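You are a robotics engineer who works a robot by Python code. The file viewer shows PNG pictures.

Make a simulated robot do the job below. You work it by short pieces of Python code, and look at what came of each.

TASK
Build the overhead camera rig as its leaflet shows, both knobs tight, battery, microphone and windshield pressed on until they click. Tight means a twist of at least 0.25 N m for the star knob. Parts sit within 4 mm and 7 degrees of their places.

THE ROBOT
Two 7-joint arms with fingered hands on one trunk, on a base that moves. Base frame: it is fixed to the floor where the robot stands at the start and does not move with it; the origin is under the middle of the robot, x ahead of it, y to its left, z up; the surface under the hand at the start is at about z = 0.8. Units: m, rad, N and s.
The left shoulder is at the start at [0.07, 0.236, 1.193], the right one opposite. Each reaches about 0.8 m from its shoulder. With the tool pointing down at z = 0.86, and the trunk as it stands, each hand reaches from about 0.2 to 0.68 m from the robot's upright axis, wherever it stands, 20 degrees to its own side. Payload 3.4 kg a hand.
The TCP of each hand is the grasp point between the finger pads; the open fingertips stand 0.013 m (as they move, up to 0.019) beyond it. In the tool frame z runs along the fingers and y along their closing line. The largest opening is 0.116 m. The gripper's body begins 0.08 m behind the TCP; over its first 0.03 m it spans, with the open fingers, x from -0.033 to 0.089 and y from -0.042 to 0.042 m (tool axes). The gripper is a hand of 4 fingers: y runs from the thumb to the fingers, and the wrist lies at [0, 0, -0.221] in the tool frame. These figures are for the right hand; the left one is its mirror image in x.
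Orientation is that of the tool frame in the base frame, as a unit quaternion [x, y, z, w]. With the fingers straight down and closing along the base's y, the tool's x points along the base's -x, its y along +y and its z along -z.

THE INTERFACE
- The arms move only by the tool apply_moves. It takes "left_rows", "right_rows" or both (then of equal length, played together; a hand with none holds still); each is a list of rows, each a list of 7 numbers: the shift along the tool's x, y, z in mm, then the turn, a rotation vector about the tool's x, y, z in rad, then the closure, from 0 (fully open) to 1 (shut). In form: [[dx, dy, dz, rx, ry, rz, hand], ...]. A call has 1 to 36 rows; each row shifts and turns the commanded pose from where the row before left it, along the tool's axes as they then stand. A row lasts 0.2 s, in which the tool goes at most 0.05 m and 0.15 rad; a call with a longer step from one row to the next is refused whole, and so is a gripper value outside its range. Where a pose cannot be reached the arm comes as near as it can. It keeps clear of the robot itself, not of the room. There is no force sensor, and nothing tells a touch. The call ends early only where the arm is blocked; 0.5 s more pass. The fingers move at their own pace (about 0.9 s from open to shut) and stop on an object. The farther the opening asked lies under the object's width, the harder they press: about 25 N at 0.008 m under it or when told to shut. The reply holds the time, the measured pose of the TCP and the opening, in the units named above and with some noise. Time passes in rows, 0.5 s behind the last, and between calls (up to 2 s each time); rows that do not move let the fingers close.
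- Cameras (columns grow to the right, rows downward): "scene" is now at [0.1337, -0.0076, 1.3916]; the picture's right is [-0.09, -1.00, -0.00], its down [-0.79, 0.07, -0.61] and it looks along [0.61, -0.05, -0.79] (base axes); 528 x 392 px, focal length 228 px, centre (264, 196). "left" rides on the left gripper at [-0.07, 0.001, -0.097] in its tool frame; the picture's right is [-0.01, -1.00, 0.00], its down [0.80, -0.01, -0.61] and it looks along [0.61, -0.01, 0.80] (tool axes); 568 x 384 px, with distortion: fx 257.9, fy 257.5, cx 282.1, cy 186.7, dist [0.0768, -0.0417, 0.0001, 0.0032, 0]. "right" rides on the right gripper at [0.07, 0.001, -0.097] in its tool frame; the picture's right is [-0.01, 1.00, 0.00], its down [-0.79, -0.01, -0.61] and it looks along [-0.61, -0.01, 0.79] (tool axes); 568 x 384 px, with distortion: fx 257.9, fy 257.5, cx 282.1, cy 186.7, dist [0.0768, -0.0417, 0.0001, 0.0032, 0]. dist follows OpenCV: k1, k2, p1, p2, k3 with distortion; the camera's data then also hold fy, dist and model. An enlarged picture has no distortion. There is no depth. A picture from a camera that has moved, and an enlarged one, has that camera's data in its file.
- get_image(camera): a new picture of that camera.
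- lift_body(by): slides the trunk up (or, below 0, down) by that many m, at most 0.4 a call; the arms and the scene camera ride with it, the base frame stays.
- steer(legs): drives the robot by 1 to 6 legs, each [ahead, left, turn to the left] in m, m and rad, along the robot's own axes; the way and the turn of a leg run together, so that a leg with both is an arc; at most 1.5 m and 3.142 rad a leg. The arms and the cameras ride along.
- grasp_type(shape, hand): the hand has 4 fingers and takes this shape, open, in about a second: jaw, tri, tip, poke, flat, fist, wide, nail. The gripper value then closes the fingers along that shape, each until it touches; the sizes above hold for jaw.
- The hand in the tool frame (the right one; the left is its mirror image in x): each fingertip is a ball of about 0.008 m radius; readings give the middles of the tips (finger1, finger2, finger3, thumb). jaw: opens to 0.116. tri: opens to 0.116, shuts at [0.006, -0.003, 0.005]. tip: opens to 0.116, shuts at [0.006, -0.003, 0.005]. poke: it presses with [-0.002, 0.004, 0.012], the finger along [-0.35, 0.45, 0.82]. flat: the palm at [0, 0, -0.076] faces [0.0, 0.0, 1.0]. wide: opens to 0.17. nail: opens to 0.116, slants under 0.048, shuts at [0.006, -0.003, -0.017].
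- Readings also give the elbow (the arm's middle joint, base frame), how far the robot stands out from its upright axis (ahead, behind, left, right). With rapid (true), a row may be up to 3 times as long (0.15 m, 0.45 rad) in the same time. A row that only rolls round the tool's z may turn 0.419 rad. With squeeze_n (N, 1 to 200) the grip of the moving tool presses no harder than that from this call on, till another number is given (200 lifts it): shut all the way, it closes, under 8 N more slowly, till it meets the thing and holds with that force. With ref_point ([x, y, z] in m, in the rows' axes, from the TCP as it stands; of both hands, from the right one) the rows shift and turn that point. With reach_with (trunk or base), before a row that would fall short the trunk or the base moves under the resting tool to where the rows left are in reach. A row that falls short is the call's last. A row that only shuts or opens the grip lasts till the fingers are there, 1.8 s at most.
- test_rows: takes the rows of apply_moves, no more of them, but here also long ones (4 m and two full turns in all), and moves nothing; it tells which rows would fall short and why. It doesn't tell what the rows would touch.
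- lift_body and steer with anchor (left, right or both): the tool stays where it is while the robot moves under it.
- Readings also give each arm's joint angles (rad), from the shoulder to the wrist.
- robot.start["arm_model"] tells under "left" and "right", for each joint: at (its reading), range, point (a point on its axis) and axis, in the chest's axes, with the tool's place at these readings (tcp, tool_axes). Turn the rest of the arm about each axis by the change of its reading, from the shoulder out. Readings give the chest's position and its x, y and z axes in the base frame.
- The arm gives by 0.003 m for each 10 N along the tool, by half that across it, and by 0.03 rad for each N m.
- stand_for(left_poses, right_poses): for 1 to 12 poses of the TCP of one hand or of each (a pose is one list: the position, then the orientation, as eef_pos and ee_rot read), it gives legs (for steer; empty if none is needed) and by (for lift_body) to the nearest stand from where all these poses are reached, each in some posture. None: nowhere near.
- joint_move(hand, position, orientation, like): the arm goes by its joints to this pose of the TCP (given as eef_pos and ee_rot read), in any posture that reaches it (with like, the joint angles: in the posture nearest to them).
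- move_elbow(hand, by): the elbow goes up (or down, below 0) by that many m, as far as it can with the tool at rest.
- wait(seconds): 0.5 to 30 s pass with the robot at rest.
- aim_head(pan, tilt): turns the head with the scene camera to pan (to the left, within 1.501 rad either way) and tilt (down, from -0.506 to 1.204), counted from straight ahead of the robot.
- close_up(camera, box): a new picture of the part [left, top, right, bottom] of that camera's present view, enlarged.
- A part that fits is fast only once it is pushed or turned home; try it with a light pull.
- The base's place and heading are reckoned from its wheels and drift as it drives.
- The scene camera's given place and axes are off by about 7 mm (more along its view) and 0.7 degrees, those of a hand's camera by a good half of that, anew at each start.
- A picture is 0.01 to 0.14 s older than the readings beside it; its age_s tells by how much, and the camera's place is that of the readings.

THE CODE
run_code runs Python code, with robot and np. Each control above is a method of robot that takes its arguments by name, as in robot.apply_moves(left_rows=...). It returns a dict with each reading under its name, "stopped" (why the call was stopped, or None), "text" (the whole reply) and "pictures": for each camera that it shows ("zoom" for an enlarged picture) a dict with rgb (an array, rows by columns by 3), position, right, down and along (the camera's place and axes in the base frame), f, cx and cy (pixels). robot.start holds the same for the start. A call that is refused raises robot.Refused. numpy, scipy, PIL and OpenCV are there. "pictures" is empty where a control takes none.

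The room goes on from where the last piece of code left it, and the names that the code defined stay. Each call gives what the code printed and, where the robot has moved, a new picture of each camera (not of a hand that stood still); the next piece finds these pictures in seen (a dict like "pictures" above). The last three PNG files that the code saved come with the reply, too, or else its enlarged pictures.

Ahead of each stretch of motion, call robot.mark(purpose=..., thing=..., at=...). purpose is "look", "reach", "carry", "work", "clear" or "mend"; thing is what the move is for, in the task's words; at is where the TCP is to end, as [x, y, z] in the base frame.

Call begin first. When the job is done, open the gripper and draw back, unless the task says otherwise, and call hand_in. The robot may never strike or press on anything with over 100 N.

Request:
begin()

```text
The code runs in /workdir/runs/start0.
t: 0.0
left_eef_pos: [0.4226, 0.1216, 1.081]
left_ee_rot: [0.001, 1.0, 0.0, 0.0]
left_gripper_width: 0.1159
left_shape: jaw
left_fingertips: [[-0.0187, 0.0662, 0.0052], [0.019, 0.0666, 0.0047], [0.0197, -0.0664, 0.0045], [-0.0198, -0.066, 0.0045]]
left_joint angles: [1.641, 0.682, -1.304, 1.895, -1.417, 1.845, -0.33]
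left_elbow: [0.2981, 0.3862, 1.2158]
right_eef_pos: [0.4107, -0.2365, 1.0608]
right_ee_rot: [0.001, 1.0, 0.0, -0.002]
right_gripper_width: 0.1163
right_shape: jaw
right_fingertips: [[0.0188, 0.0661, 0.0051], [-0.0192, 0.0664, 0.0047], [-0.0188, -0.0653, 0.0055], [0.0185, -0.0662, 0.0046]]
right_joint angles: [1.234, 0.986, -0.883, 2.047, -1.557, 2.011, 2.571]
right_elbow: [0.2365, -0.4537, 1.1538]
trunk travel left (down, up): [-0.7, 0.24]
robot x, y, heading: [0.0026, -0.0012, 0.001]
stands out: [0.518, 0.263, 0.454, 0.528]
chest position: [0.0033, 0.0002, 1.1926]
chest axes: [[1.0, 0.0, -0.0027], [0.0, 1.0, 0.0004], [0.0027, -0.0004, 1.0]]
head pan, tilt: [-0.087, 0.906]
at 0 s; pictures: scene, right, left
```

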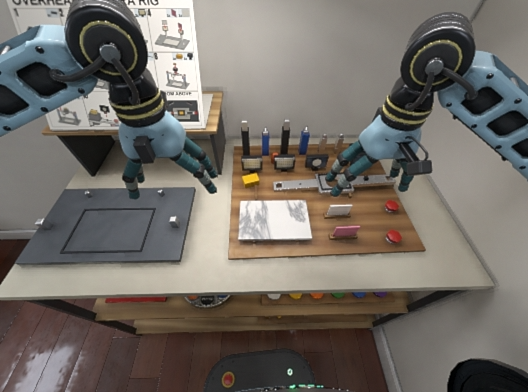

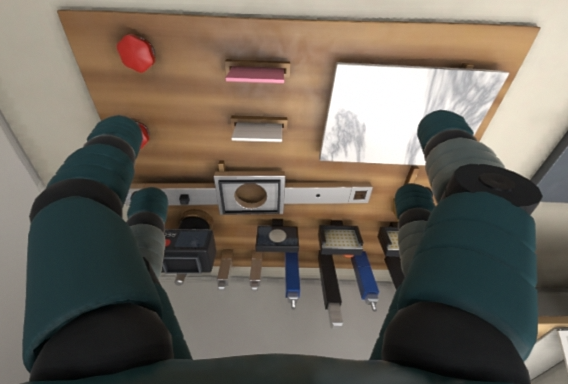

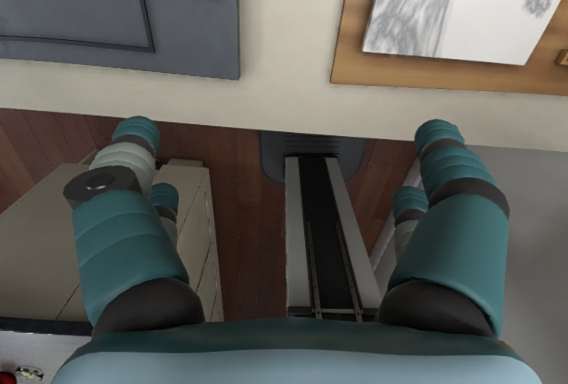

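```python
from PIL import Image
import json
def save(p, name, scale=1):
    im = Image.fromarray(p['rgb'] if isinstance(p,dict) else p)
    if scale!=1: im = im.resize((int(im.width*scale), int(im.height*scale)), Image.LANCZOS)
    im.save(name); return name
print(robot.start.keys())
print(robot.start['arm_model'])
r = robot.close_up(camera='scene', box=[0,0,220,140]); print(r['text']); save(r['pictures']['zoom'],'a.png')
print({k:v for k,v in r['pictures']['zoom'].items() if k!='rgb'}, r['pictures']['zoom']['rgb'].shape)
r = robot.close_up(camera='scene', box=[220,105,440,270]); save(r['pictures']['zoom'],'b.png')
r = robot.close_up(camera='scene', box=[0,150,220,300]); save(r['pictures']['zoom'],'c.png')
```

```text
dict_keys(['stopped', 'text', 't', 'left_eef_pos', 'left_ee_rot', 'left_gripper_width', 'left_shape', 'left_fingertips', 'left_joint angles', 'left_elbow', 'right_eef_pos', 'right_ee_rot', 'right_gripper_width', 'right_shape', 'right_fingertips', 'right_joint angles', 'right_elbow', 'trunk travel left (down, up)', 'robot x, y, heading', 'stands out', 'chest position', 'chest axes', 'head pan, tilt', 'pictures', 'arm_model'])
{'left': {'at': [1.64061, 0.68277, -1.30446, 1.8956, -1.41738, 1.84551, -0.32934], 'range': [[-1.15192, 2.96706], [-0.40143, 2.56563], [-2.56563, 2.56563], [0.03491, 2.51327], [-2.86234, 2.86234], [-2.00713, 2.00713], [-3.00197, 3.00197]], 'point': [[0.0668, 0.1697, 0.0002], [0.0668, 0.2366, 0.0002], [0.1302, 0.2884, 0.0048], [0.2952, 0.3877, 0.0243], [0.3518, 0.3096, 0.0551], [0.4159, 0.1217, 0.1114], [0.4161, 0.1216, 0.0564]], 'axis': [[0.0, -1.0, 0.0004], [-0.0724, 0.0004, 0.9974], [-0.7738, -0.631, -0.0559], [0.2355, -0.2046, -0.9501], [-0.3104, 0.9106, -0.273], [0.9461, 0.3237, 0.004], [-0.0043, 0.0003, 1.0]], 'slides': [False, False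, False, False, False, False, False], 'tcp': [0.4168, 0.1216, -0.11], 'tool_axes': [[-1.0, -0.0004, -0.0043], [-0.0004, 1.0, -0.0004], [0.0043, -0.0003, -1.0]]}, 'right': {'at': [1.23308, 0.98681, -0.88331, 2.0471, -1.55631, 2.00992, 2.57035], 'range': [[-1.15192, 2.96706], [-0.40143, 2.56563], [-2.56563, 2.56563], [0.03491, 2.51327], [-2.86234, 2.86234], [-2.00713, 2.00713], [-3.00197, 3.00197]], 'point': [[0.0668, -0.1687, 0.0003], [0.0668, -0.2356, 0.0004], [0.1095, -0.304, -0.0145], [0.2326, -0.4516, -0.038], [0.304, -0.3933, 0.004], [0.4047, -0.2362, 0.0921], [0.4049, -0.2362, 0.0371]], 'axis': [[0.0, -1.0, 0.0004], [-0.3288, -0.0004, -0.9444], [0.5207, -0.8344, -0.1809], [-0.246, -0.3495, 0.9041], [0.4879, 0.7613, 0.4271], [-0.841, 0.541, -0.0037], [0.0042, -0.0003, -1.0]], 'slides': [False, False, False, False, False, False, False], 'tcp': [0.4056, -0.2362, -0.1293], 'tool_axes': [[-1.0, 0.0004, -0.0042], [0.0004, 1.0, -0.0003], [0.0042, -0.0003, -1.0]]}}
2.40 times; it has an f, cx and cy of its own
{'position': array([ 0.1337, -0.0076,  1.3916]), 'right': array([-8.730e-02, -9.962e-01, -2.000e-04]), 'down': array([-0.786 ,  0.069 , -0.6144]), 'along': array([ 0.6121, -0.0535, -0.789 ]), 'f': 546.3, 'cx': 633.6, 'cy': 470.4, 'age_s': 0.027} (392, 528, 3)
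at 0 s; pictures: a.png, b.png, c.png
```

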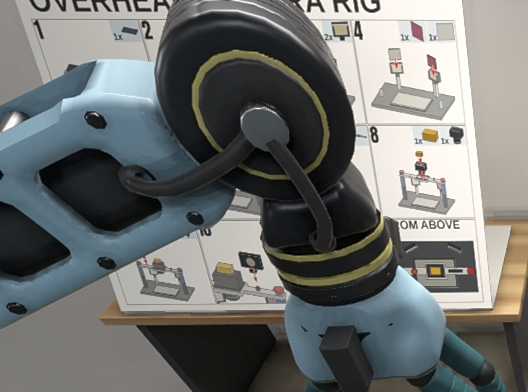

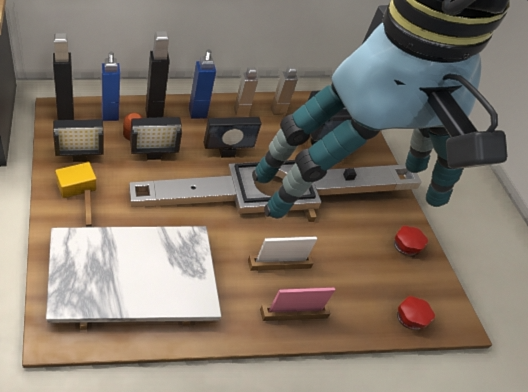

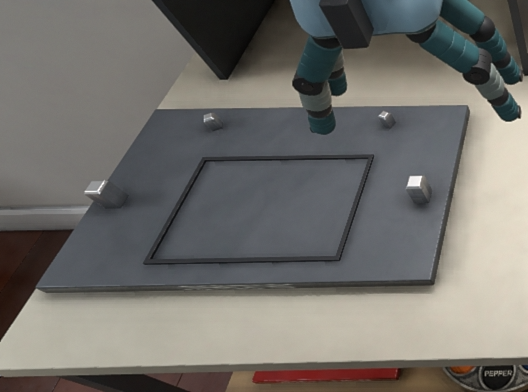

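```python
import numpy as np, cv2
from scipy.spatial.transform import Rotation as Rot, Slerp
np.set_printoptions(precision=4, suppress=True, linewidth=160)
S = dict(robot.start)
def upd(r):
    for k,v in r.items():
        if k!='pictures': S[k]=v
    if r.get('stopped'): print('STOPPED:', r['stopped'])
    return r
def pose(h): return np.array(S[h+'_eef_pos']), Rot.from_quat(S[h+'_ee_rot']).as_matrix()
CMD={h:pose(h) for h in ('left','right')}
GR={'left':0.0,'right':0.0}
def Rdown(yaw_deg):
    # fingers straight down; yaw 0 = start orientation, turning about base z
    return Rot.from_euler('z',yaw_deg,degrees=True).as_matrix() @ np.diag([-1.,1.,-1.])
def mkrows(p0,R0,seq):
    rows=[]
    p,R=p0,R0
    for (q,Q,g) in seq:
        d=R.T@(q-p)*1000; w=Rot.from_matrix(R.T@Q).as_rotvec()
        rows.append([*map(float,d),*map(float,w),float(g)]); p,R=q,Q
    return rows
def interp(p0,R0,g0,wps):
    # wps: list of dict(p,R,g,v(step m),w(step rad),n)
    seq=[]; p,R,g=p0,R0,g0
    for w in wps:
        q=np.array(w.get('p',p),float); Q=w.get('R',R); gg=w.get('g',g)
        ang=np.linalg.norm(Rot.from_matrix(R.T@Q).as_rotvec())
        n=max(w.get('n',1),int(np.ceil(np.linalg.norm(q-p)/w.get('v',0.045)-1e-9)),int(np.ceil(ang/w.get('w',0.14)-1e-9)))
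        rv=Rot.from_matrix(R.T@Q).as_rotvec()
        for i in range(1,n+1):
            t=i/n
            seq.append((p+(q-p)*t, R@Rot.from_rotvec(rv*t).as_matrix(), gg if w.get('gnow') else g+(gg-g)*t))
        p,R,g=q,Q,gg
    return seq
def show(h):
    p,R=pose(h); pc,Rc=CMD[h]
    print(h,'pos',p,'err mm',((p-pc)*1000).round(1),'rot err deg',np.degrees(Rot.from_matrix(R@Rc.T).as_rotvec()).round(2),'w',S[h+'_gripper_width'],'q',S[h+'_joint angles'])
def go(h,wps,test=False,**kw):
    p0,R0=CMD[h]; seq=interp(p0,R0,GR[h],wps); rows=mkrows(p0,R0,seq)
    if test:
        r=robot.test_rows(**{h+'_rows':rows[:36]}); print(len(rows),r['text']); return r
    for i in range(0,len(rows),36):
        r=upd(robot.apply_moves(**{h+'_rows':rows[i:i+36]},**kw))
        k=min(i+36,len(rows))-1
        CMD[h]=(seq[k][0],seq[k][1]); GR[h]=seq[k][2]
        if r.get('stopped'):
            print(r['text']); CMD[h]=pose(h); break
    show(h); return r
robot.mark(purpose='look',thing='leaflet',at=[0.33,0.40,1.06])
r=go('left',[dict(p=[0.33,0.40,1.06],R=Rdown(0))])
print(r['text'])
r=upd(robot.aim_head(pan=0.42,tilt=0.42)); print(r['text'])
```

```text
left pos [0.3275 0.3989 1.0616] err mm [-2.5 -1.1  1.6] rot err deg [ 0.    0.   -0.11] w 0.1159 q [1.576, 1.728, -1.258, 2.19, -1.384, 1.827, -1.084]
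t: 2.9
left_eef_pos: [0.3275, 0.3989, 1.0616]
left_ee_rot: [0.001, 1.0, 0.0, 0.0]
left_gripper_width: 0.1159
left_shape: jaw
left_fingertips: [[-0.0187, 0.0662, 0.0052], [0.019, 0.0666, 0.0047], [0.0197, -0.0664, 0.0045], [-0.0198, -0.066, 0.0045]]
left_joint angles: [1.576, 1.728, -1.258, 2.19, -1.384, 1.827, -1.084]
left_elbow: [0.0552, 0.5101, 1.2008]
right_eef_pos: [0.4133, -0.2363, 1.0608]
right_ee_rot: [0.001, 1.0, 0.0, -0.002]
right_gripper_width: 0.1163
right_shape: jaw
right_fingertips: [[0.0188, 0.0661, 0.0051], [-0.0192, 0.0664, 0.0047], [-0.0188, -0.0653, 0.0055], [0.0185, -0.0662, 0.0046]]
right_joint angles: [1.236, 0.984, -0.883, 2.04, -1.555, 2.012, 2.567]
right_elbow: [0.2365, -0.4537, 1.1538]
left joints allow a turn about the tool's z of: [1.92, -4.014]
trunk travel left (down, up): [-0.7, 0.24]
robot x, y, heading: [0.0026, -0.0012, 0.001]
stands out: [0.461, 0.263, 0.575, 0.526]
chest position: [0.0019, 0.0018, 1.1927]
chest axes: [[1.0, 0.0, -0.0019], [0.0, 1.0, -0.0005], [0.0019, 0.0005, 1.0]]
head pan, tilt: [-0.087, 0.906]
t: 4.2
left_eef_pos: [0.3276, 0.3989, 1.0616]
left_ee_rot: [0.001, 1.0, 0.0, 0.0]
left_gripper_width: 0.1159
left_shape: jaw
left_fingertips: [[-0.0187, 0.0662, 0.0052], [0.019, 0.0666, 0.0047], [0.0197, -0.0664, 0.0045], [-0.0198, -0.066, 0.0045]]
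left_joint angles: [1.576, 1.728, -1.258, 2.19, -1.384, 1.827, -1.084]
left_elbow: [0.0552, 0.5101, 1.2008]
right_eef_pos: [0.4133, -0.2363, 1.0608]
right_ee_rot: [0.001, 1.0, 0.0, -0.002]
right_gripper_width: 0.1163
right_shape: jaw
right_fingertips: [[0.0188, 0.0661, 0.0051], [-0.0192, 0.0664, 0.0047], [-0.0188, -0.0653, 0.0055], [0.0185, -0.0662, 0.0046]]
right_joint angles: [1.236, 0.984, -0.883, 2.04, -1.555, 2.012, 2.567]
right_elbow: [0.2365, -0.4537, 1.1538]
trunk travel left (down, up): [-0.7, 0.24]
robot x, y, heading: [0.0026, -0.0012, 0.001]
stands out: [0.461, 0.263, 0.575, 0.526]
chest position: [0.0019, 0.0018, 1.1926]
chest axes: [[1.0, 0.0, -0.0019], [0.0, 1.0, -0.0005], [0.0019, 0.0005, 1.0]]
head pan, tilt: [0.422, 0.421]
at 4 s; pictures: scene, left
```

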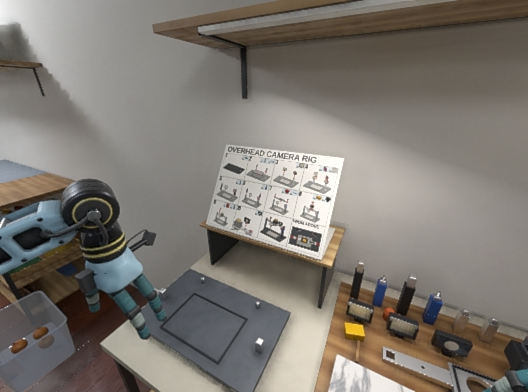

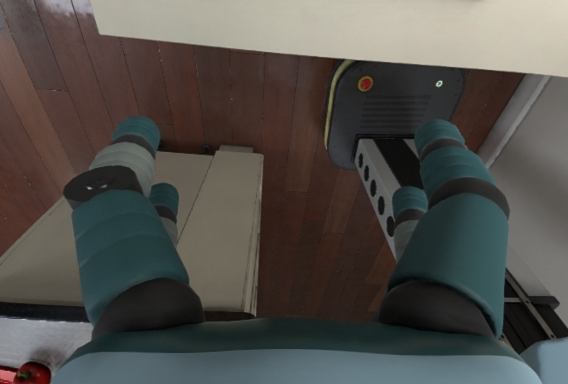

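```python
def zoom(cam,box,name=None,scale=1):
    r=robot.close_up(camera=cam,box=[int(round(b)) for b in box]); p=r['pictures']['zoom']
    if name: save(p,name,scale)
    return p
z=zoom('scene',[198,138,352,262],'a.png',2)
z=zoom('scene',[210,142,298,207],'b.png',2)
z=zoom('scene',[262,146,350,211],'c.png',2)
```

```text
at 4 s; pictures: a.png, b.png, c.png
```

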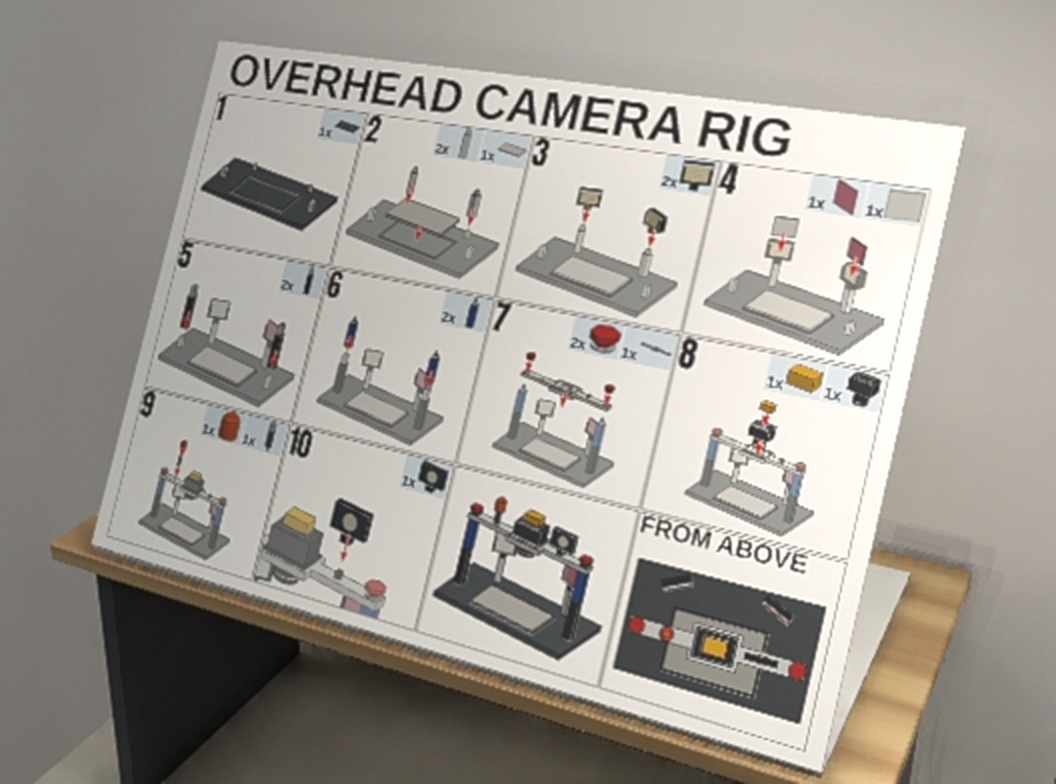

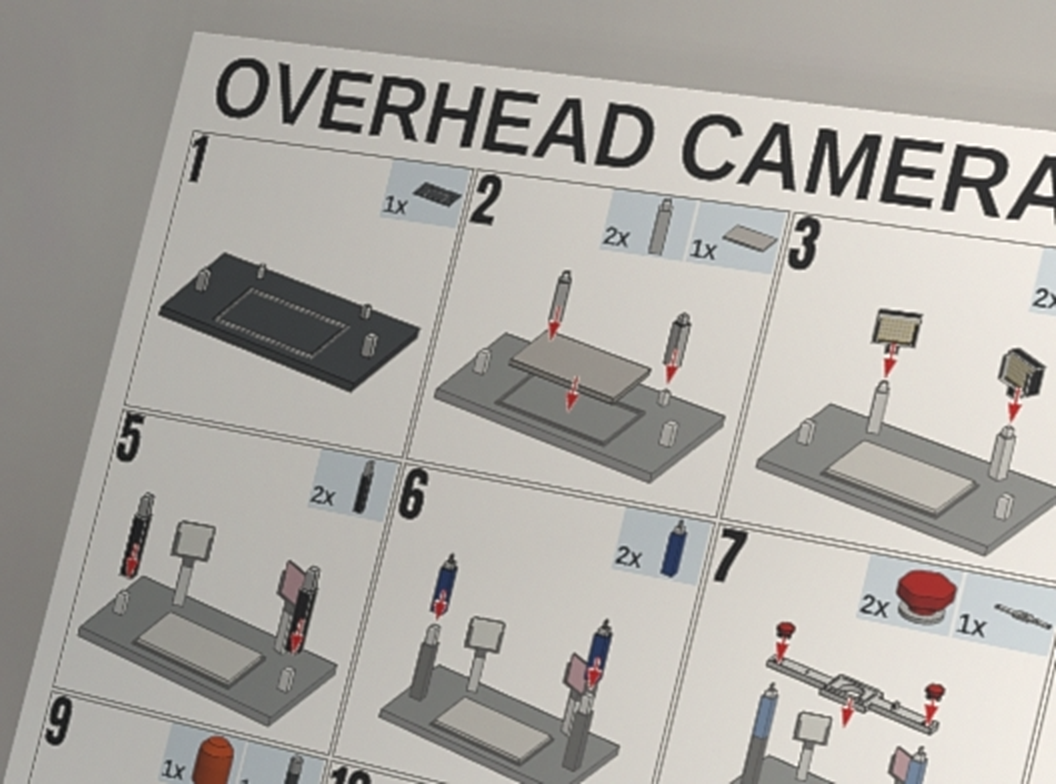

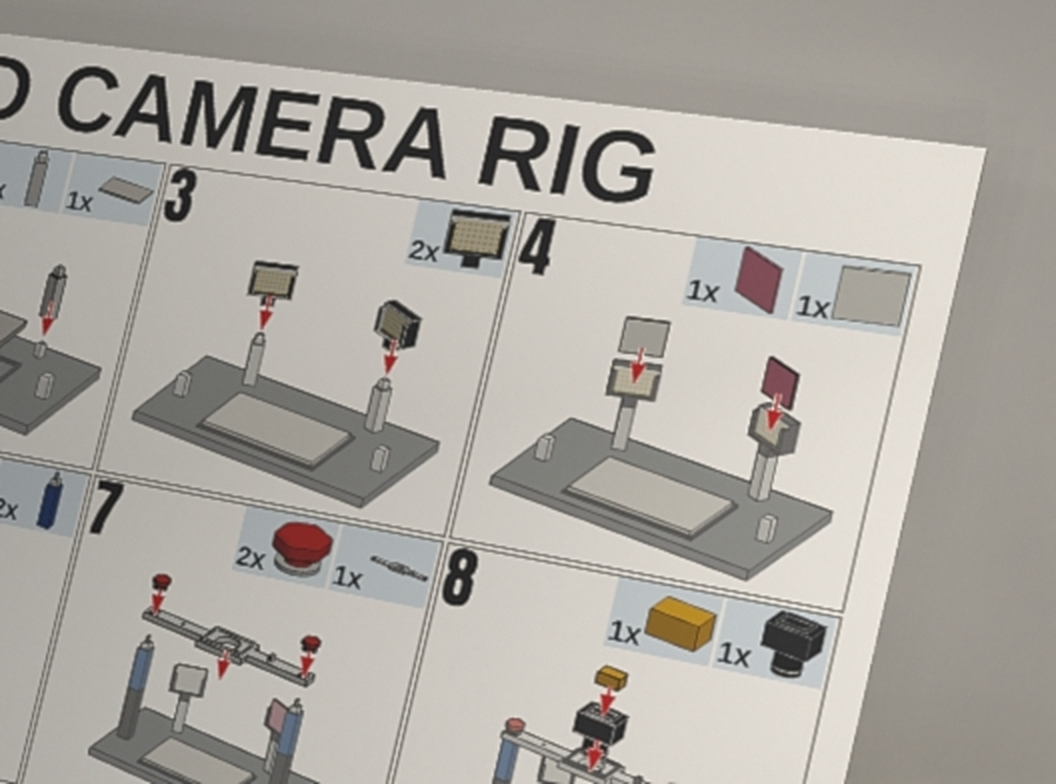

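```python
z=zoom('scene',[200,185,288,250],'a.png',2)
z=zoom('scene',[255,192,343,257],'b.png',2)
z=zoom('scene',[282,218,332,256],'c.png',2)
```

```text
at 4 s; pictures: a.png, b.png, c.png
```

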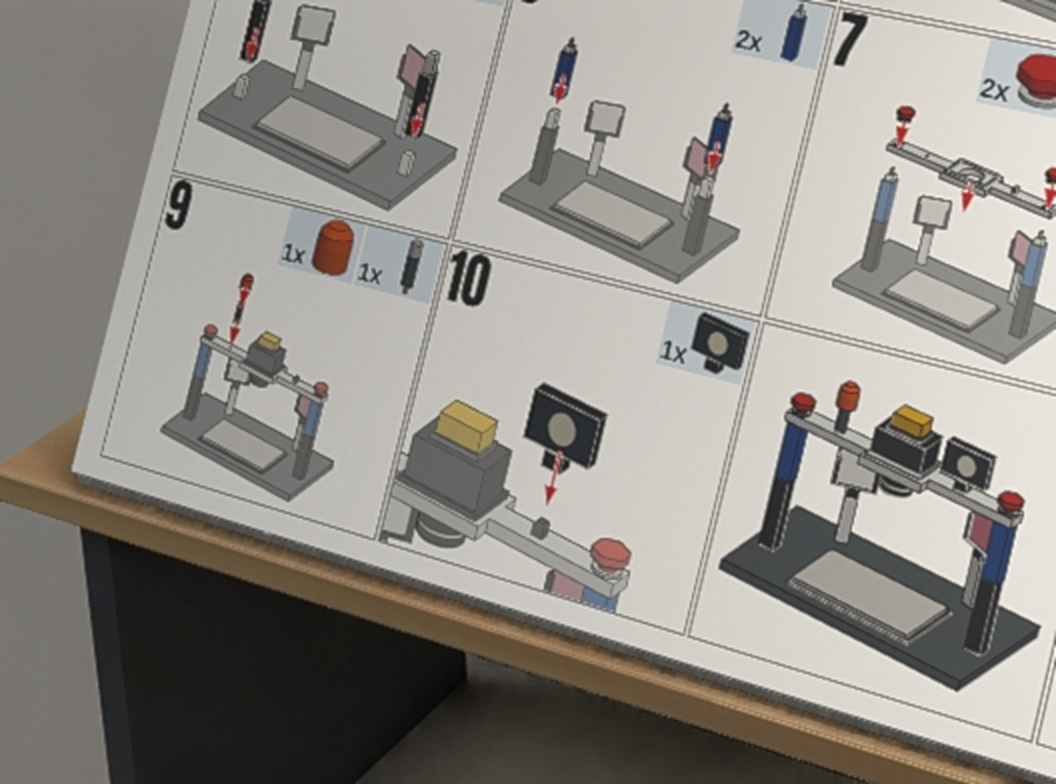

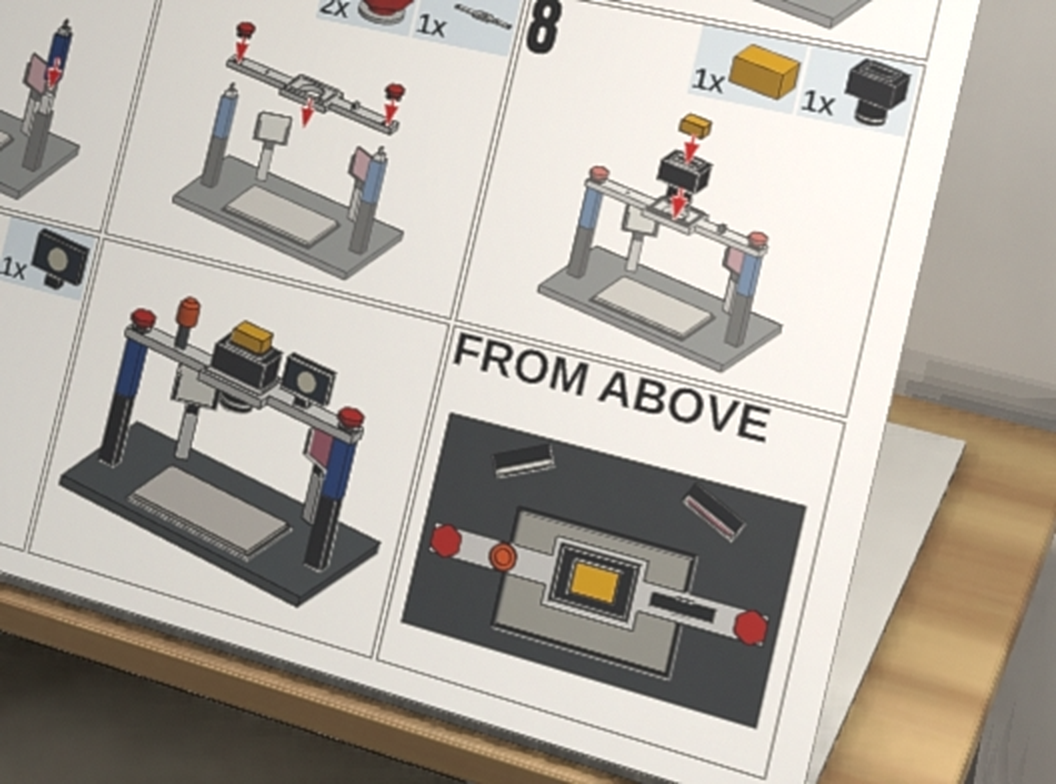

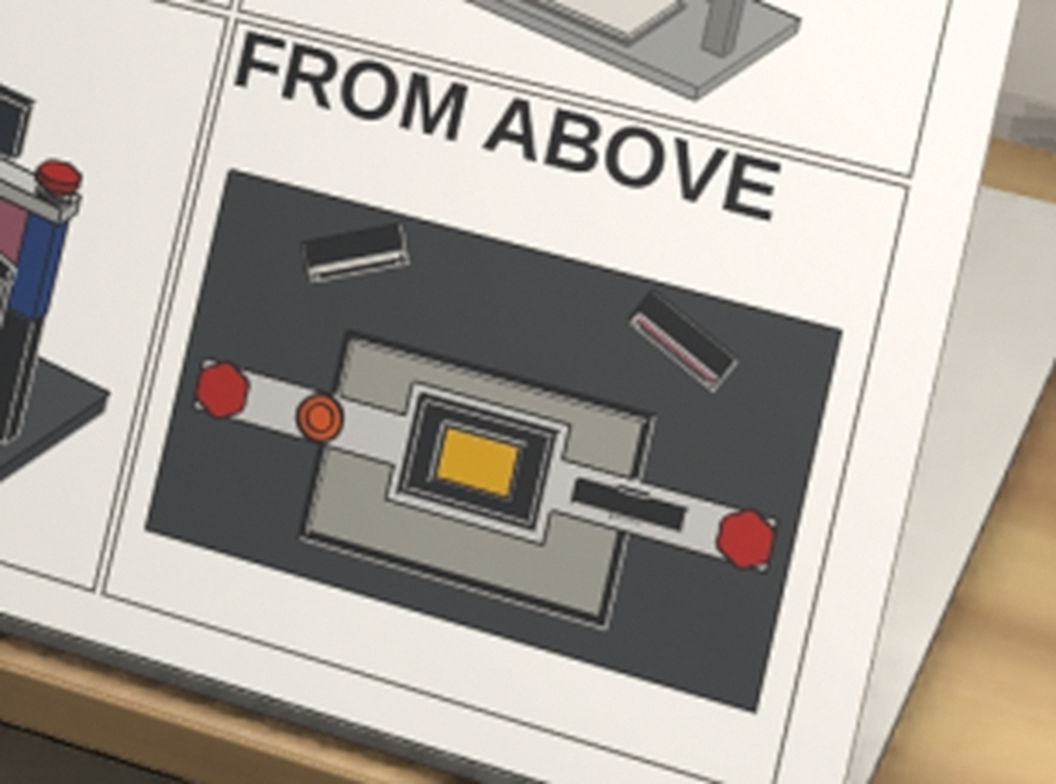

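```python
PIC={}
PIC['s0']=robot.start['pictures']['scene']; PIC['r0']=robot.start['pictures']['right']; PIC['l0']=robot.start['pictures']['left']
print({k:v for k,v in PIC['r0'].items() if k!='rgb'})
PIC['bp1']=zoom('scene',[120,262,296,392],'a.png',2)
r=upd(robot.aim_head(pan=-0.2,tilt=0.85))
PIC['s1']=robot.get_image(camera='scene')['pictures']['scene']
print({k:v for k,v in PIC['s1'].items() if k!='rgb'})
save(PIC['s1'],'b.png',2)
```

```text
{'position': array([ 0.343 , -0.2357,  1.159 ]), 'right': array([0.0102, 1.    , 0.0008]), 'down': array([ 0.7955, -0.0086,  0.6059]), 'along': array([ 0.6058, -0.0056, -0.7955]), 'f': 257.9, 'cx': 282.1, 'cy': 186.7, 'fy': 257.5, 'dist': array([ 0.0768, -0.0417,  0.0001,  0.0032,  0.    ]), 'model': 'radial', 'age_s': 0.022}
{'position': array([ 0.1347, -0.0158,  1.3954]), 'right': array([-0.1976, -0.9803,  0.0009]), 'down': array([-0.7366,  0.1479, -0.6599]), 'along': array([ 0.6468, -0.131 , -0.7513]), 'f': 227.6, 'cx': 264.0, 'cy': 196.0, 'age_s': 0.048}
at 6 s; pictures: scene, a.png, b.png
```

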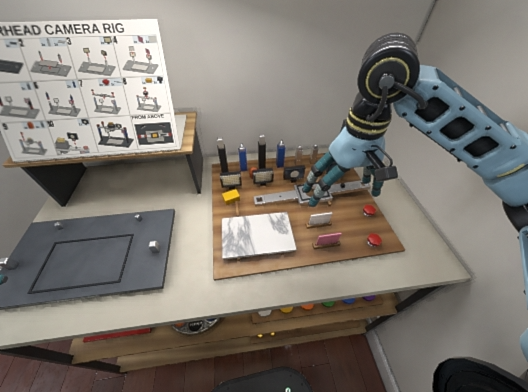

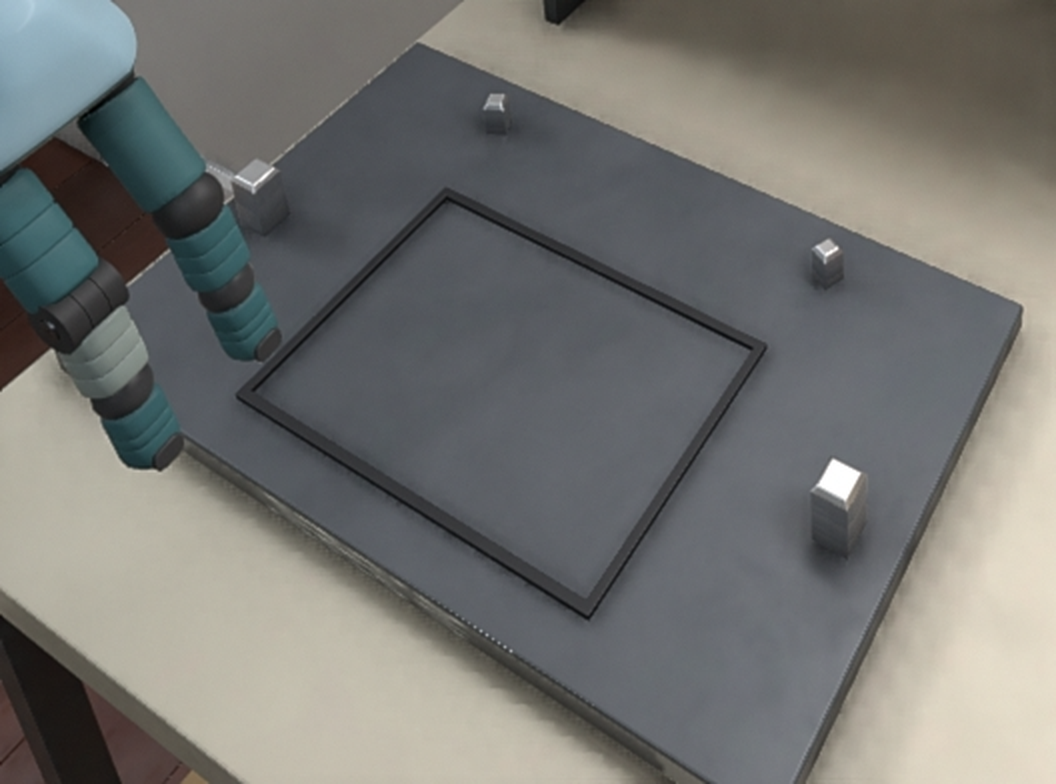

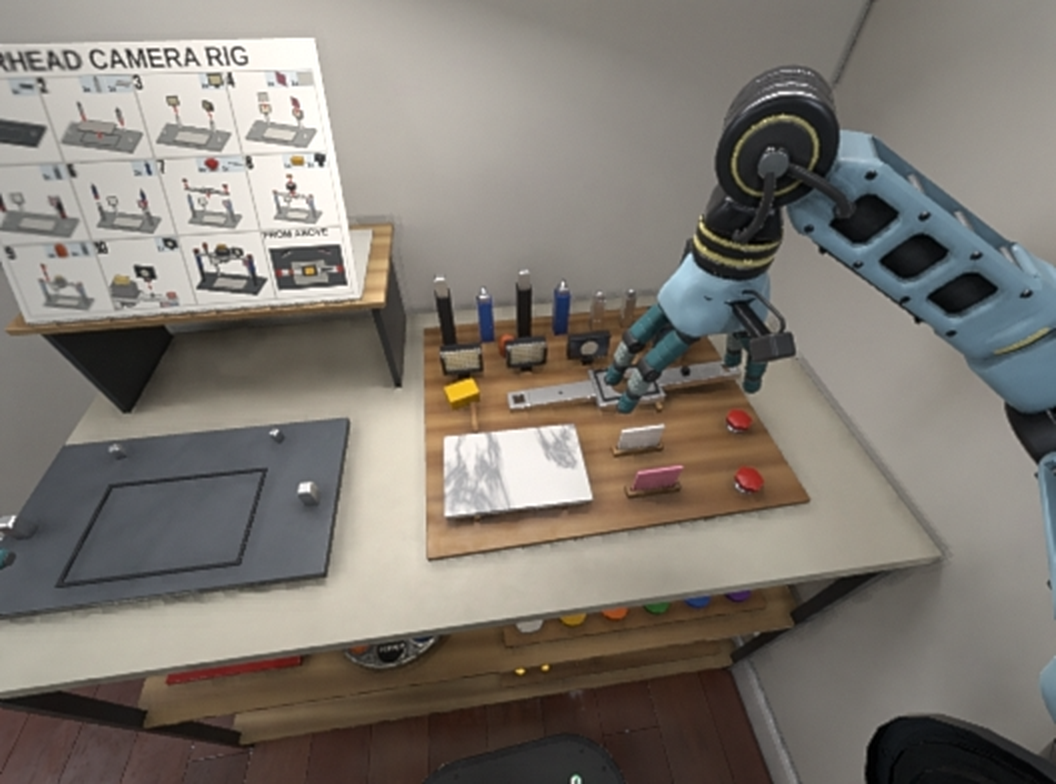

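```python
PIC['t1']=zoom('scene',[208,130,296,195],'a.png',2)
PIC['t2']=zoom('scene',[265,128,353,193],'b.png',2)
PIC['t3']=zoom('scene',[210,180,322,264],'c.png',2)
```

```text
at 6 s; pictures: a.png, b.png, c.png
```

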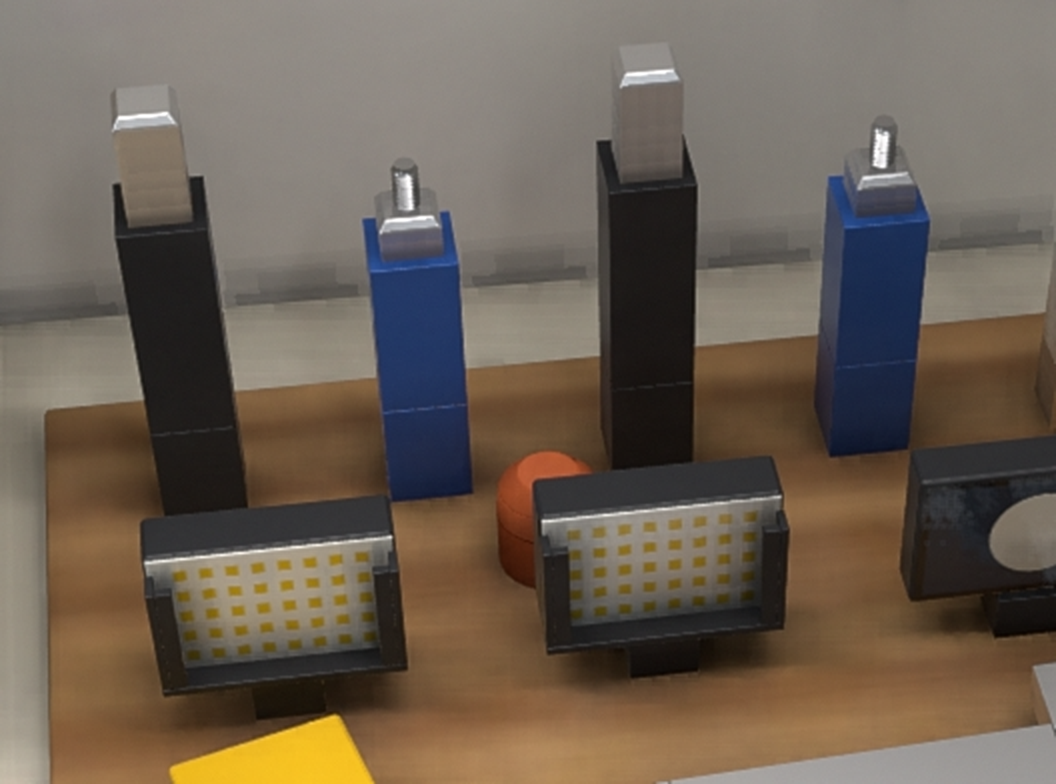

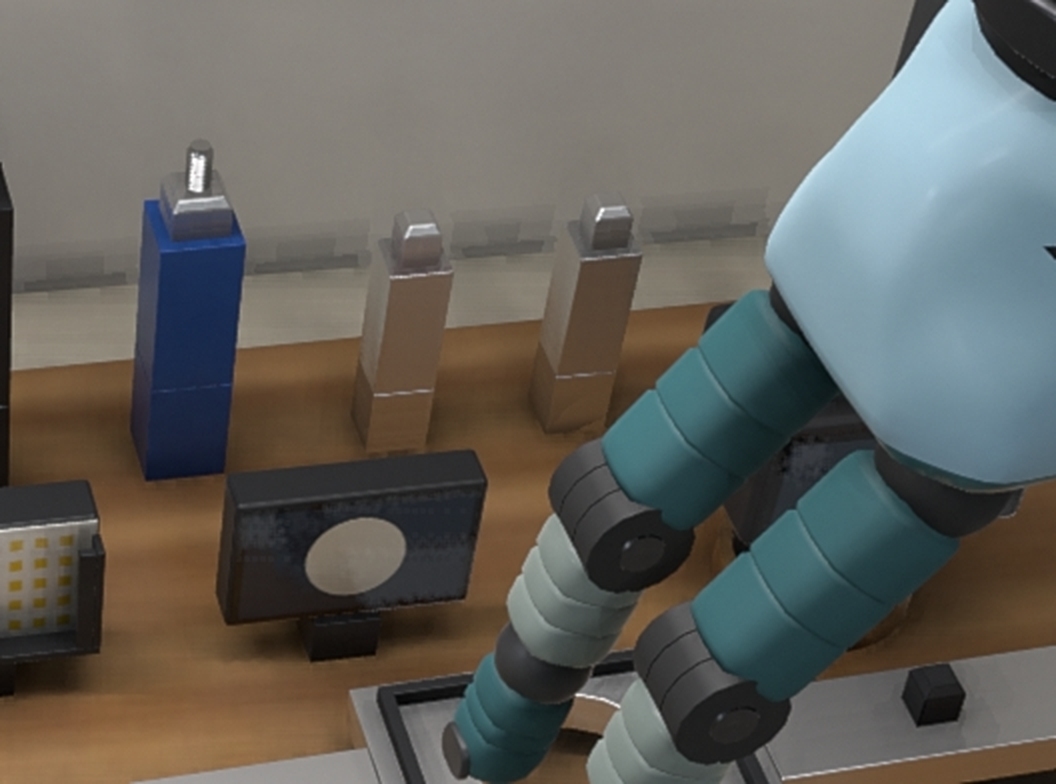

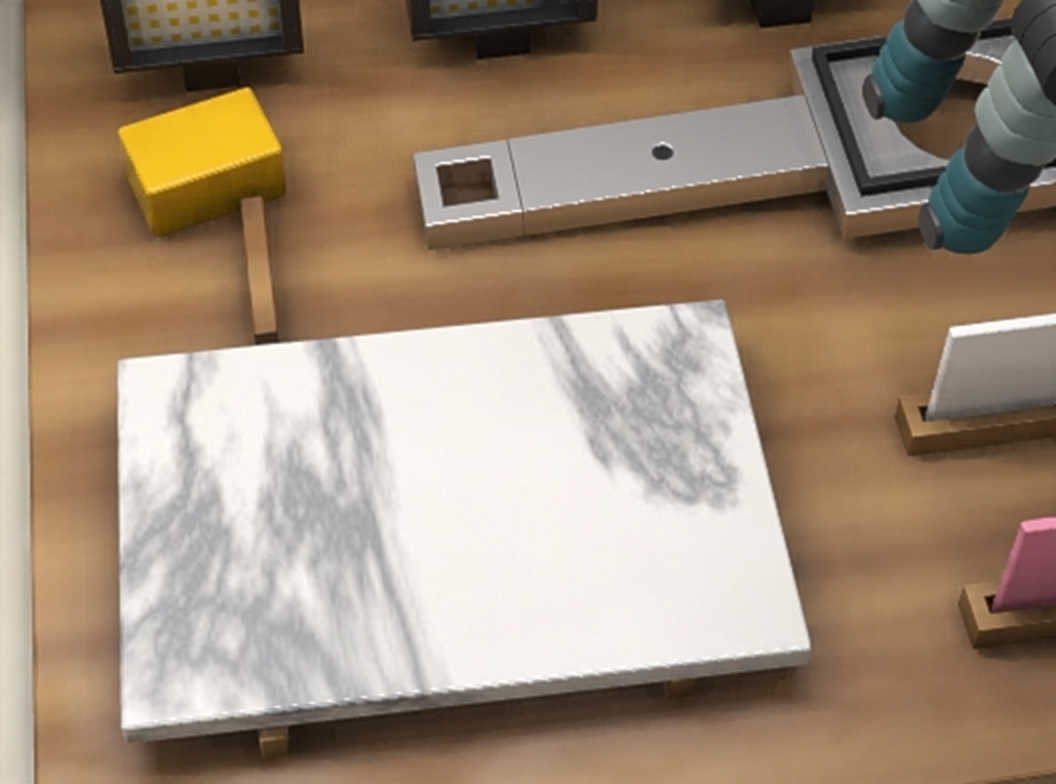

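```python
def zoomr(cam,box,name=None,scale=1,rot=False):
    p=zoom(cam,box)
    if name:
        im=p['rgb'][::-1,::-1] if rot else p['rgb']
        save(np.ascontiguousarray(im),name,scale)
    return p
PIC['r1']=zoomr('right',[250,200,420,340],'a.png',2)
PIC['r2']=zoomr('right',[140,170,300,310],'b.png',2)
PIC['r3']=zoomr('right',[100,20,320,170],'c.png',2)
print({k:v for k,v in PIC['r1'].items() if k!='rgb'},PIC['r1']['rgb'].shape)
```

```text
{'position': array([ 0.3413, -0.2349,  1.1596]), 'right': array([0.0094, 1.    , 0.0004]), 'down': array([ 0.7965, -0.0077,  0.6046]), 'along': array([ 0.6045, -0.0053, -0.7966]), 'f': 719.3, 'cx': 140.7, 'cy': -36.4, 'age_s': 0.043} (383, 568, 3)
at 6 s; pictures: a.png, b.png, c.png
```

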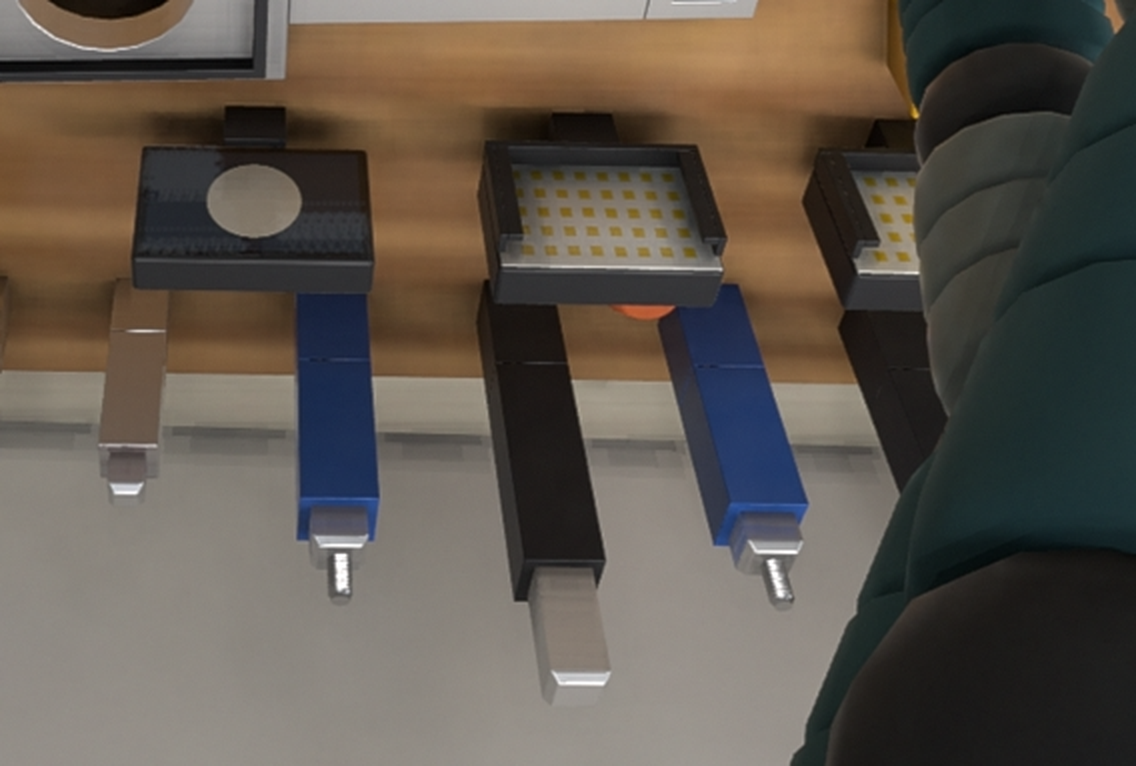

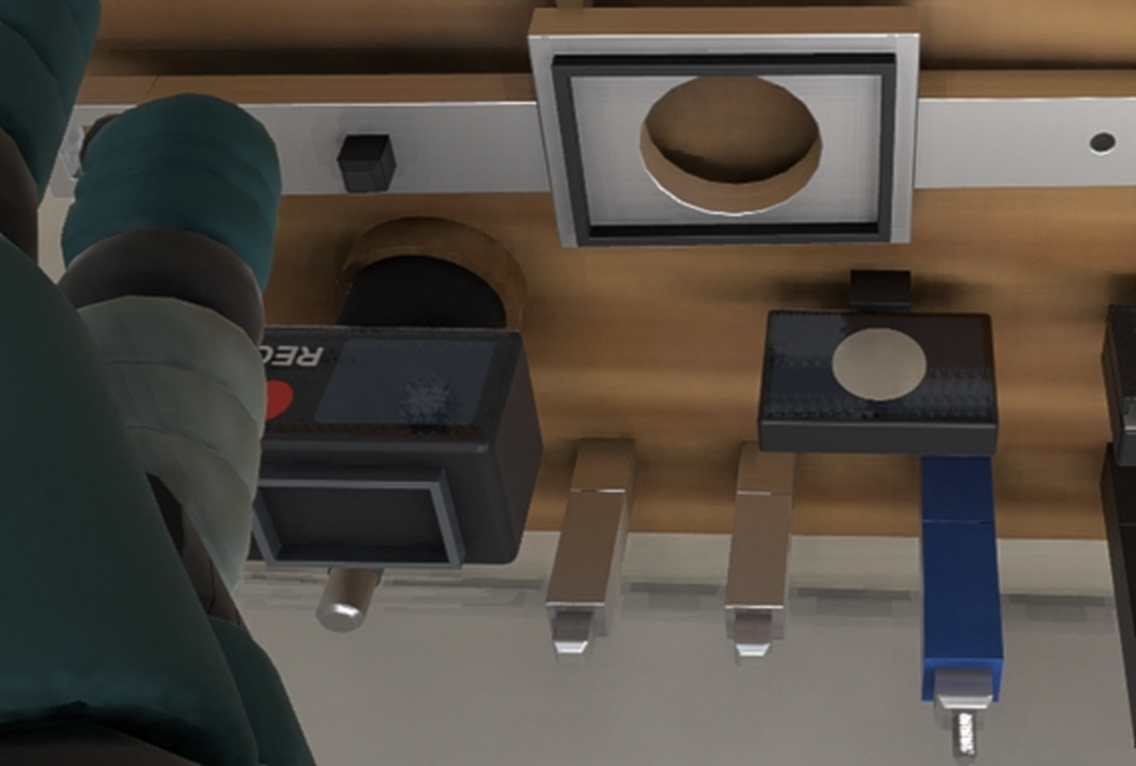

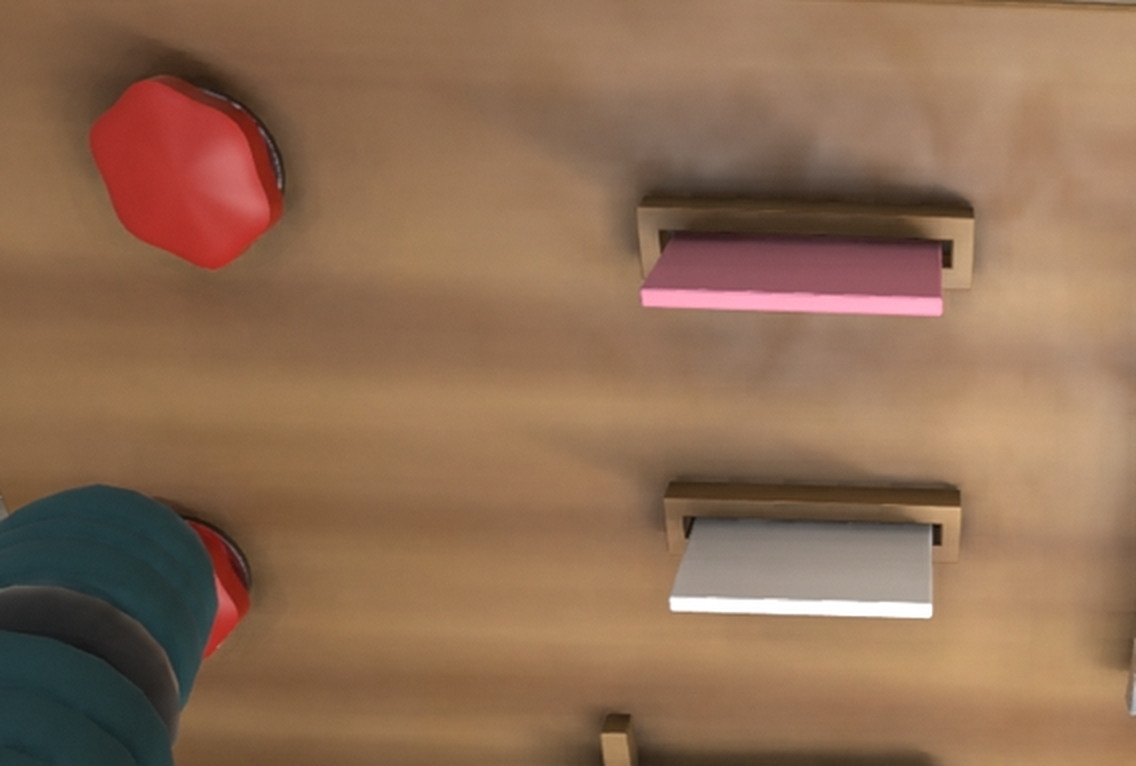

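```python
CAL={'scene':np.zeros(6),'right':np.zeros(6),'left':np.zeros(6)}
for k in PIC: PIC[k]['cam']={'s':'scene','b':'scene','t':'scene','r':'right','l':'left'}[k[0]]
def camRT(p,cal=None):
    Rm=np.array([p['right'],p['down'],p['along']],float).T
    U,_,Vt=np.linalg.svd(Rm); Rm=U@Vt
    c=(cal or CAL)[p['cam']]
    return Rm@Rot.from_rotvec(c[3:]).as_matrix(), np.array(p['position'])+Rm@c[:3]
def KD(p):
    K=np.array([[p['f'],0,p['cx']],[0,p.get('fy',p['f']),p['cy']],[0,0,1.]])
    return K, (np.array(p['dist'],float) if 'dist' in p else np.zeros(5))
# picture coordinates: continuous (pixel edges at integers), s = scale of the saved picture
def ray(p,uv,s=2,cal=None):
    Rm,c=camRT(p,cal); K,D=KD(p)
    n=cv2.undistortPoints(np.array([[[uv[0]/s,uv[1]/s]]],float),K,D)[0,0]
    d=Rm@np.array([n[0],n[1],1.]); return c,d/np.linalg.norm(d)
def proj(p,X,s=2,cal=None):
    Rm,c=camRT(p,cal); K,D=KD(p); X=np.atleast_2d(np.array(X,float))
    Y=(X-c)@Rm; x=Y[:,0]/Y[:,2]; y=Y[:,1]/Y[:,2]; r2=x*x+y*y
    k=1+D[0]*r2+D[1]*r2*r2
    xd=x*k+2*D[2]*x*y+D[3]*(r2+2*x*x); yd=y*k+D[2]*(r2+2*y*y)+2*D[3]*x*y
    return np.c_[K[0,0]*xd+K[0,2],K[1,1]*yd+K[1,2]]*s
def onz(p,uv,z,s=2):
    c,d=ray(p,uv,s); return c+d*(z-c[2])/d[2]
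def onplane(p,uv,P0,n,s=2):
    c,d=ray(p,uv,s); n=np.array(n,float); return c+d*((np.array(P0)-c)@n)/(d@n)
def tri(obs,s=2,cal=None):
    A=np.zeros((3,3));b=np.zeros(3);rs=[]
    for k,uv in obs:
        c,d=ray(PIC[k],uv,s,cal); M=np.eye(3)-np.outer(d,d); A+=M;b+=M@c; rs.append((c,M))
    X=np.linalg.solve(A,b); return X,[round(1000*np.linalg.norm(M@(X-c)),1) for c,M in rs]
OBS={
'blueB_tl':[('t1',(841,226)),('r1',(379,498)),('t2',(159,250)),('r2',(1003,659))],
'blueB_tr':[('t1',(928,221)),('r1',(300,499)),('t2',(245,245)),('r2',(924,659))],
'blackB_tl':[('t1',(606,190)),('r1',(605,560))],
'blackB_tr':[('t1',(696,184)),('r1',(523,560))],
'blueA_tl':[('t1',(369,267)),('r1',(807,503))],
'blueA_tr':[('t1',(458,262)),('r1',(727,503))],
'blueA_bl':[('t1',(389,499)),('r1',(738,285))],
'standA_tl':[('t2',(387,274)),('r2',(784,606))],
'standA_tr':[('t2',(453,270)),('r2',(726,606))],
'standB_tl':[('t2',(580,259)),('r2',(606,604))],
'standB_tr':[('t2',(642,255)),('r2',(547,604))],
'standB_br':[('t2',(549,433)),('r2',(634,439))],
'mon_tl':[('t2',(236,506)),('r2',(997,424))],
'mon_tr':[('t2',(487,485)),('r2',(758,421))],
'mon_foot_l':[('t2',(310,660)),('r2',(910,270))],
'mon_foot_r':[('t2',(377,655)),('r2',(851,270))],
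'michole':[('t3',(662,151)),('r2',(1102,142))],
'lampB_footl':[('t1',(630,677)),('r1',(612,114))],
'lampB_footr':[('t1',(699,672)),('r1',(552,113))],
'white_tl':[('t3',(950,335)),('r3',(932,602))],
}
for k,o in OBS.items(): print(k,*tri(o))
```

```text
blueB_tl [ 0.7992 -0.2044  0.8803] [np.float64(2.6), np.float64(2.5), np.float64(2.4), np.float64(2.5)]
blueB_tr [ 0.7962 -0.2314  0.8812] [np.float64(3.3), np.float64(3.4), np.float64(3.2), np.float64(3.2)]
blackB_tl [ 0.799  -0.1306  0.9038] [np.float64(1.9), np.float64(1.9)]
blackB_tr [ 0.7972 -0.1578  0.9041] [np.float64(2.5), np.float64(2.5)]
blueA_tl [ 0.8002 -0.0577  0.8841] [np.float64(0.8), np.float64(0.8)]
blueA_tr [ 0.8001 -0.0848  0.8831] [np.float64(1.7), np.float64(1.7)]
blueA_bl [ 0.8033 -0.0566  0.7878] [np.float64(1.0), np.float64(1.0)]
standA_tl [ 0.8054 -0.2828  0.8548] [np.float64(2.6), np.float64(2.6)]
standA_tr [ 0.8001 -0.303   0.8577] [np.float64(3.0), np.float64(3.0)]
standB_tl [ 0.7995 -0.3461  0.8566] [np.float64(3.6), np.float64(3.6)]
standB_tr [ 0.7965 -0.3663  0.858 ] [np.float64(4.1), np.float64(4.1)]
standB_br [ 0.8057 -0.3498  0.777 ] [np.float64(2.8), np.float64(2.8)]
mon_tl [ 0.7132 -0.208   0.849 ] [np.float64(1.4), np.float64(1.4)]
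mon_tr [ 0.7132 -0.2868  0.8452] [np.float64(2.8), np.float64(2.8)]
mon_foot_l [ 0.7121 -0.2368  0.7784] [np.float64(0.7), np.float64(0.7)]
mon_foot_r [ 0.7109 -0.2585  0.7785] [np.float64(1.4), np.float64(1.4)]
michole [ 0.6328 -0.1745  0.8029] [np.float64(0.1), np.float64(0.1)]
lampB_footl [ 0.7093 -0.1189  0.7866] [np.float64(0.7), np.float64(0.7)]
lampB_footr [ 0.7086 -0.1405  0.7859] [np.float64(1.2), np.float64(1.2)]
white_tl [ 0.5037 -0.2365  0.841 ] [np.float64(1.9), np.float64(1.9)]
at 6 s; pictures: none, as the robot has not moved
```

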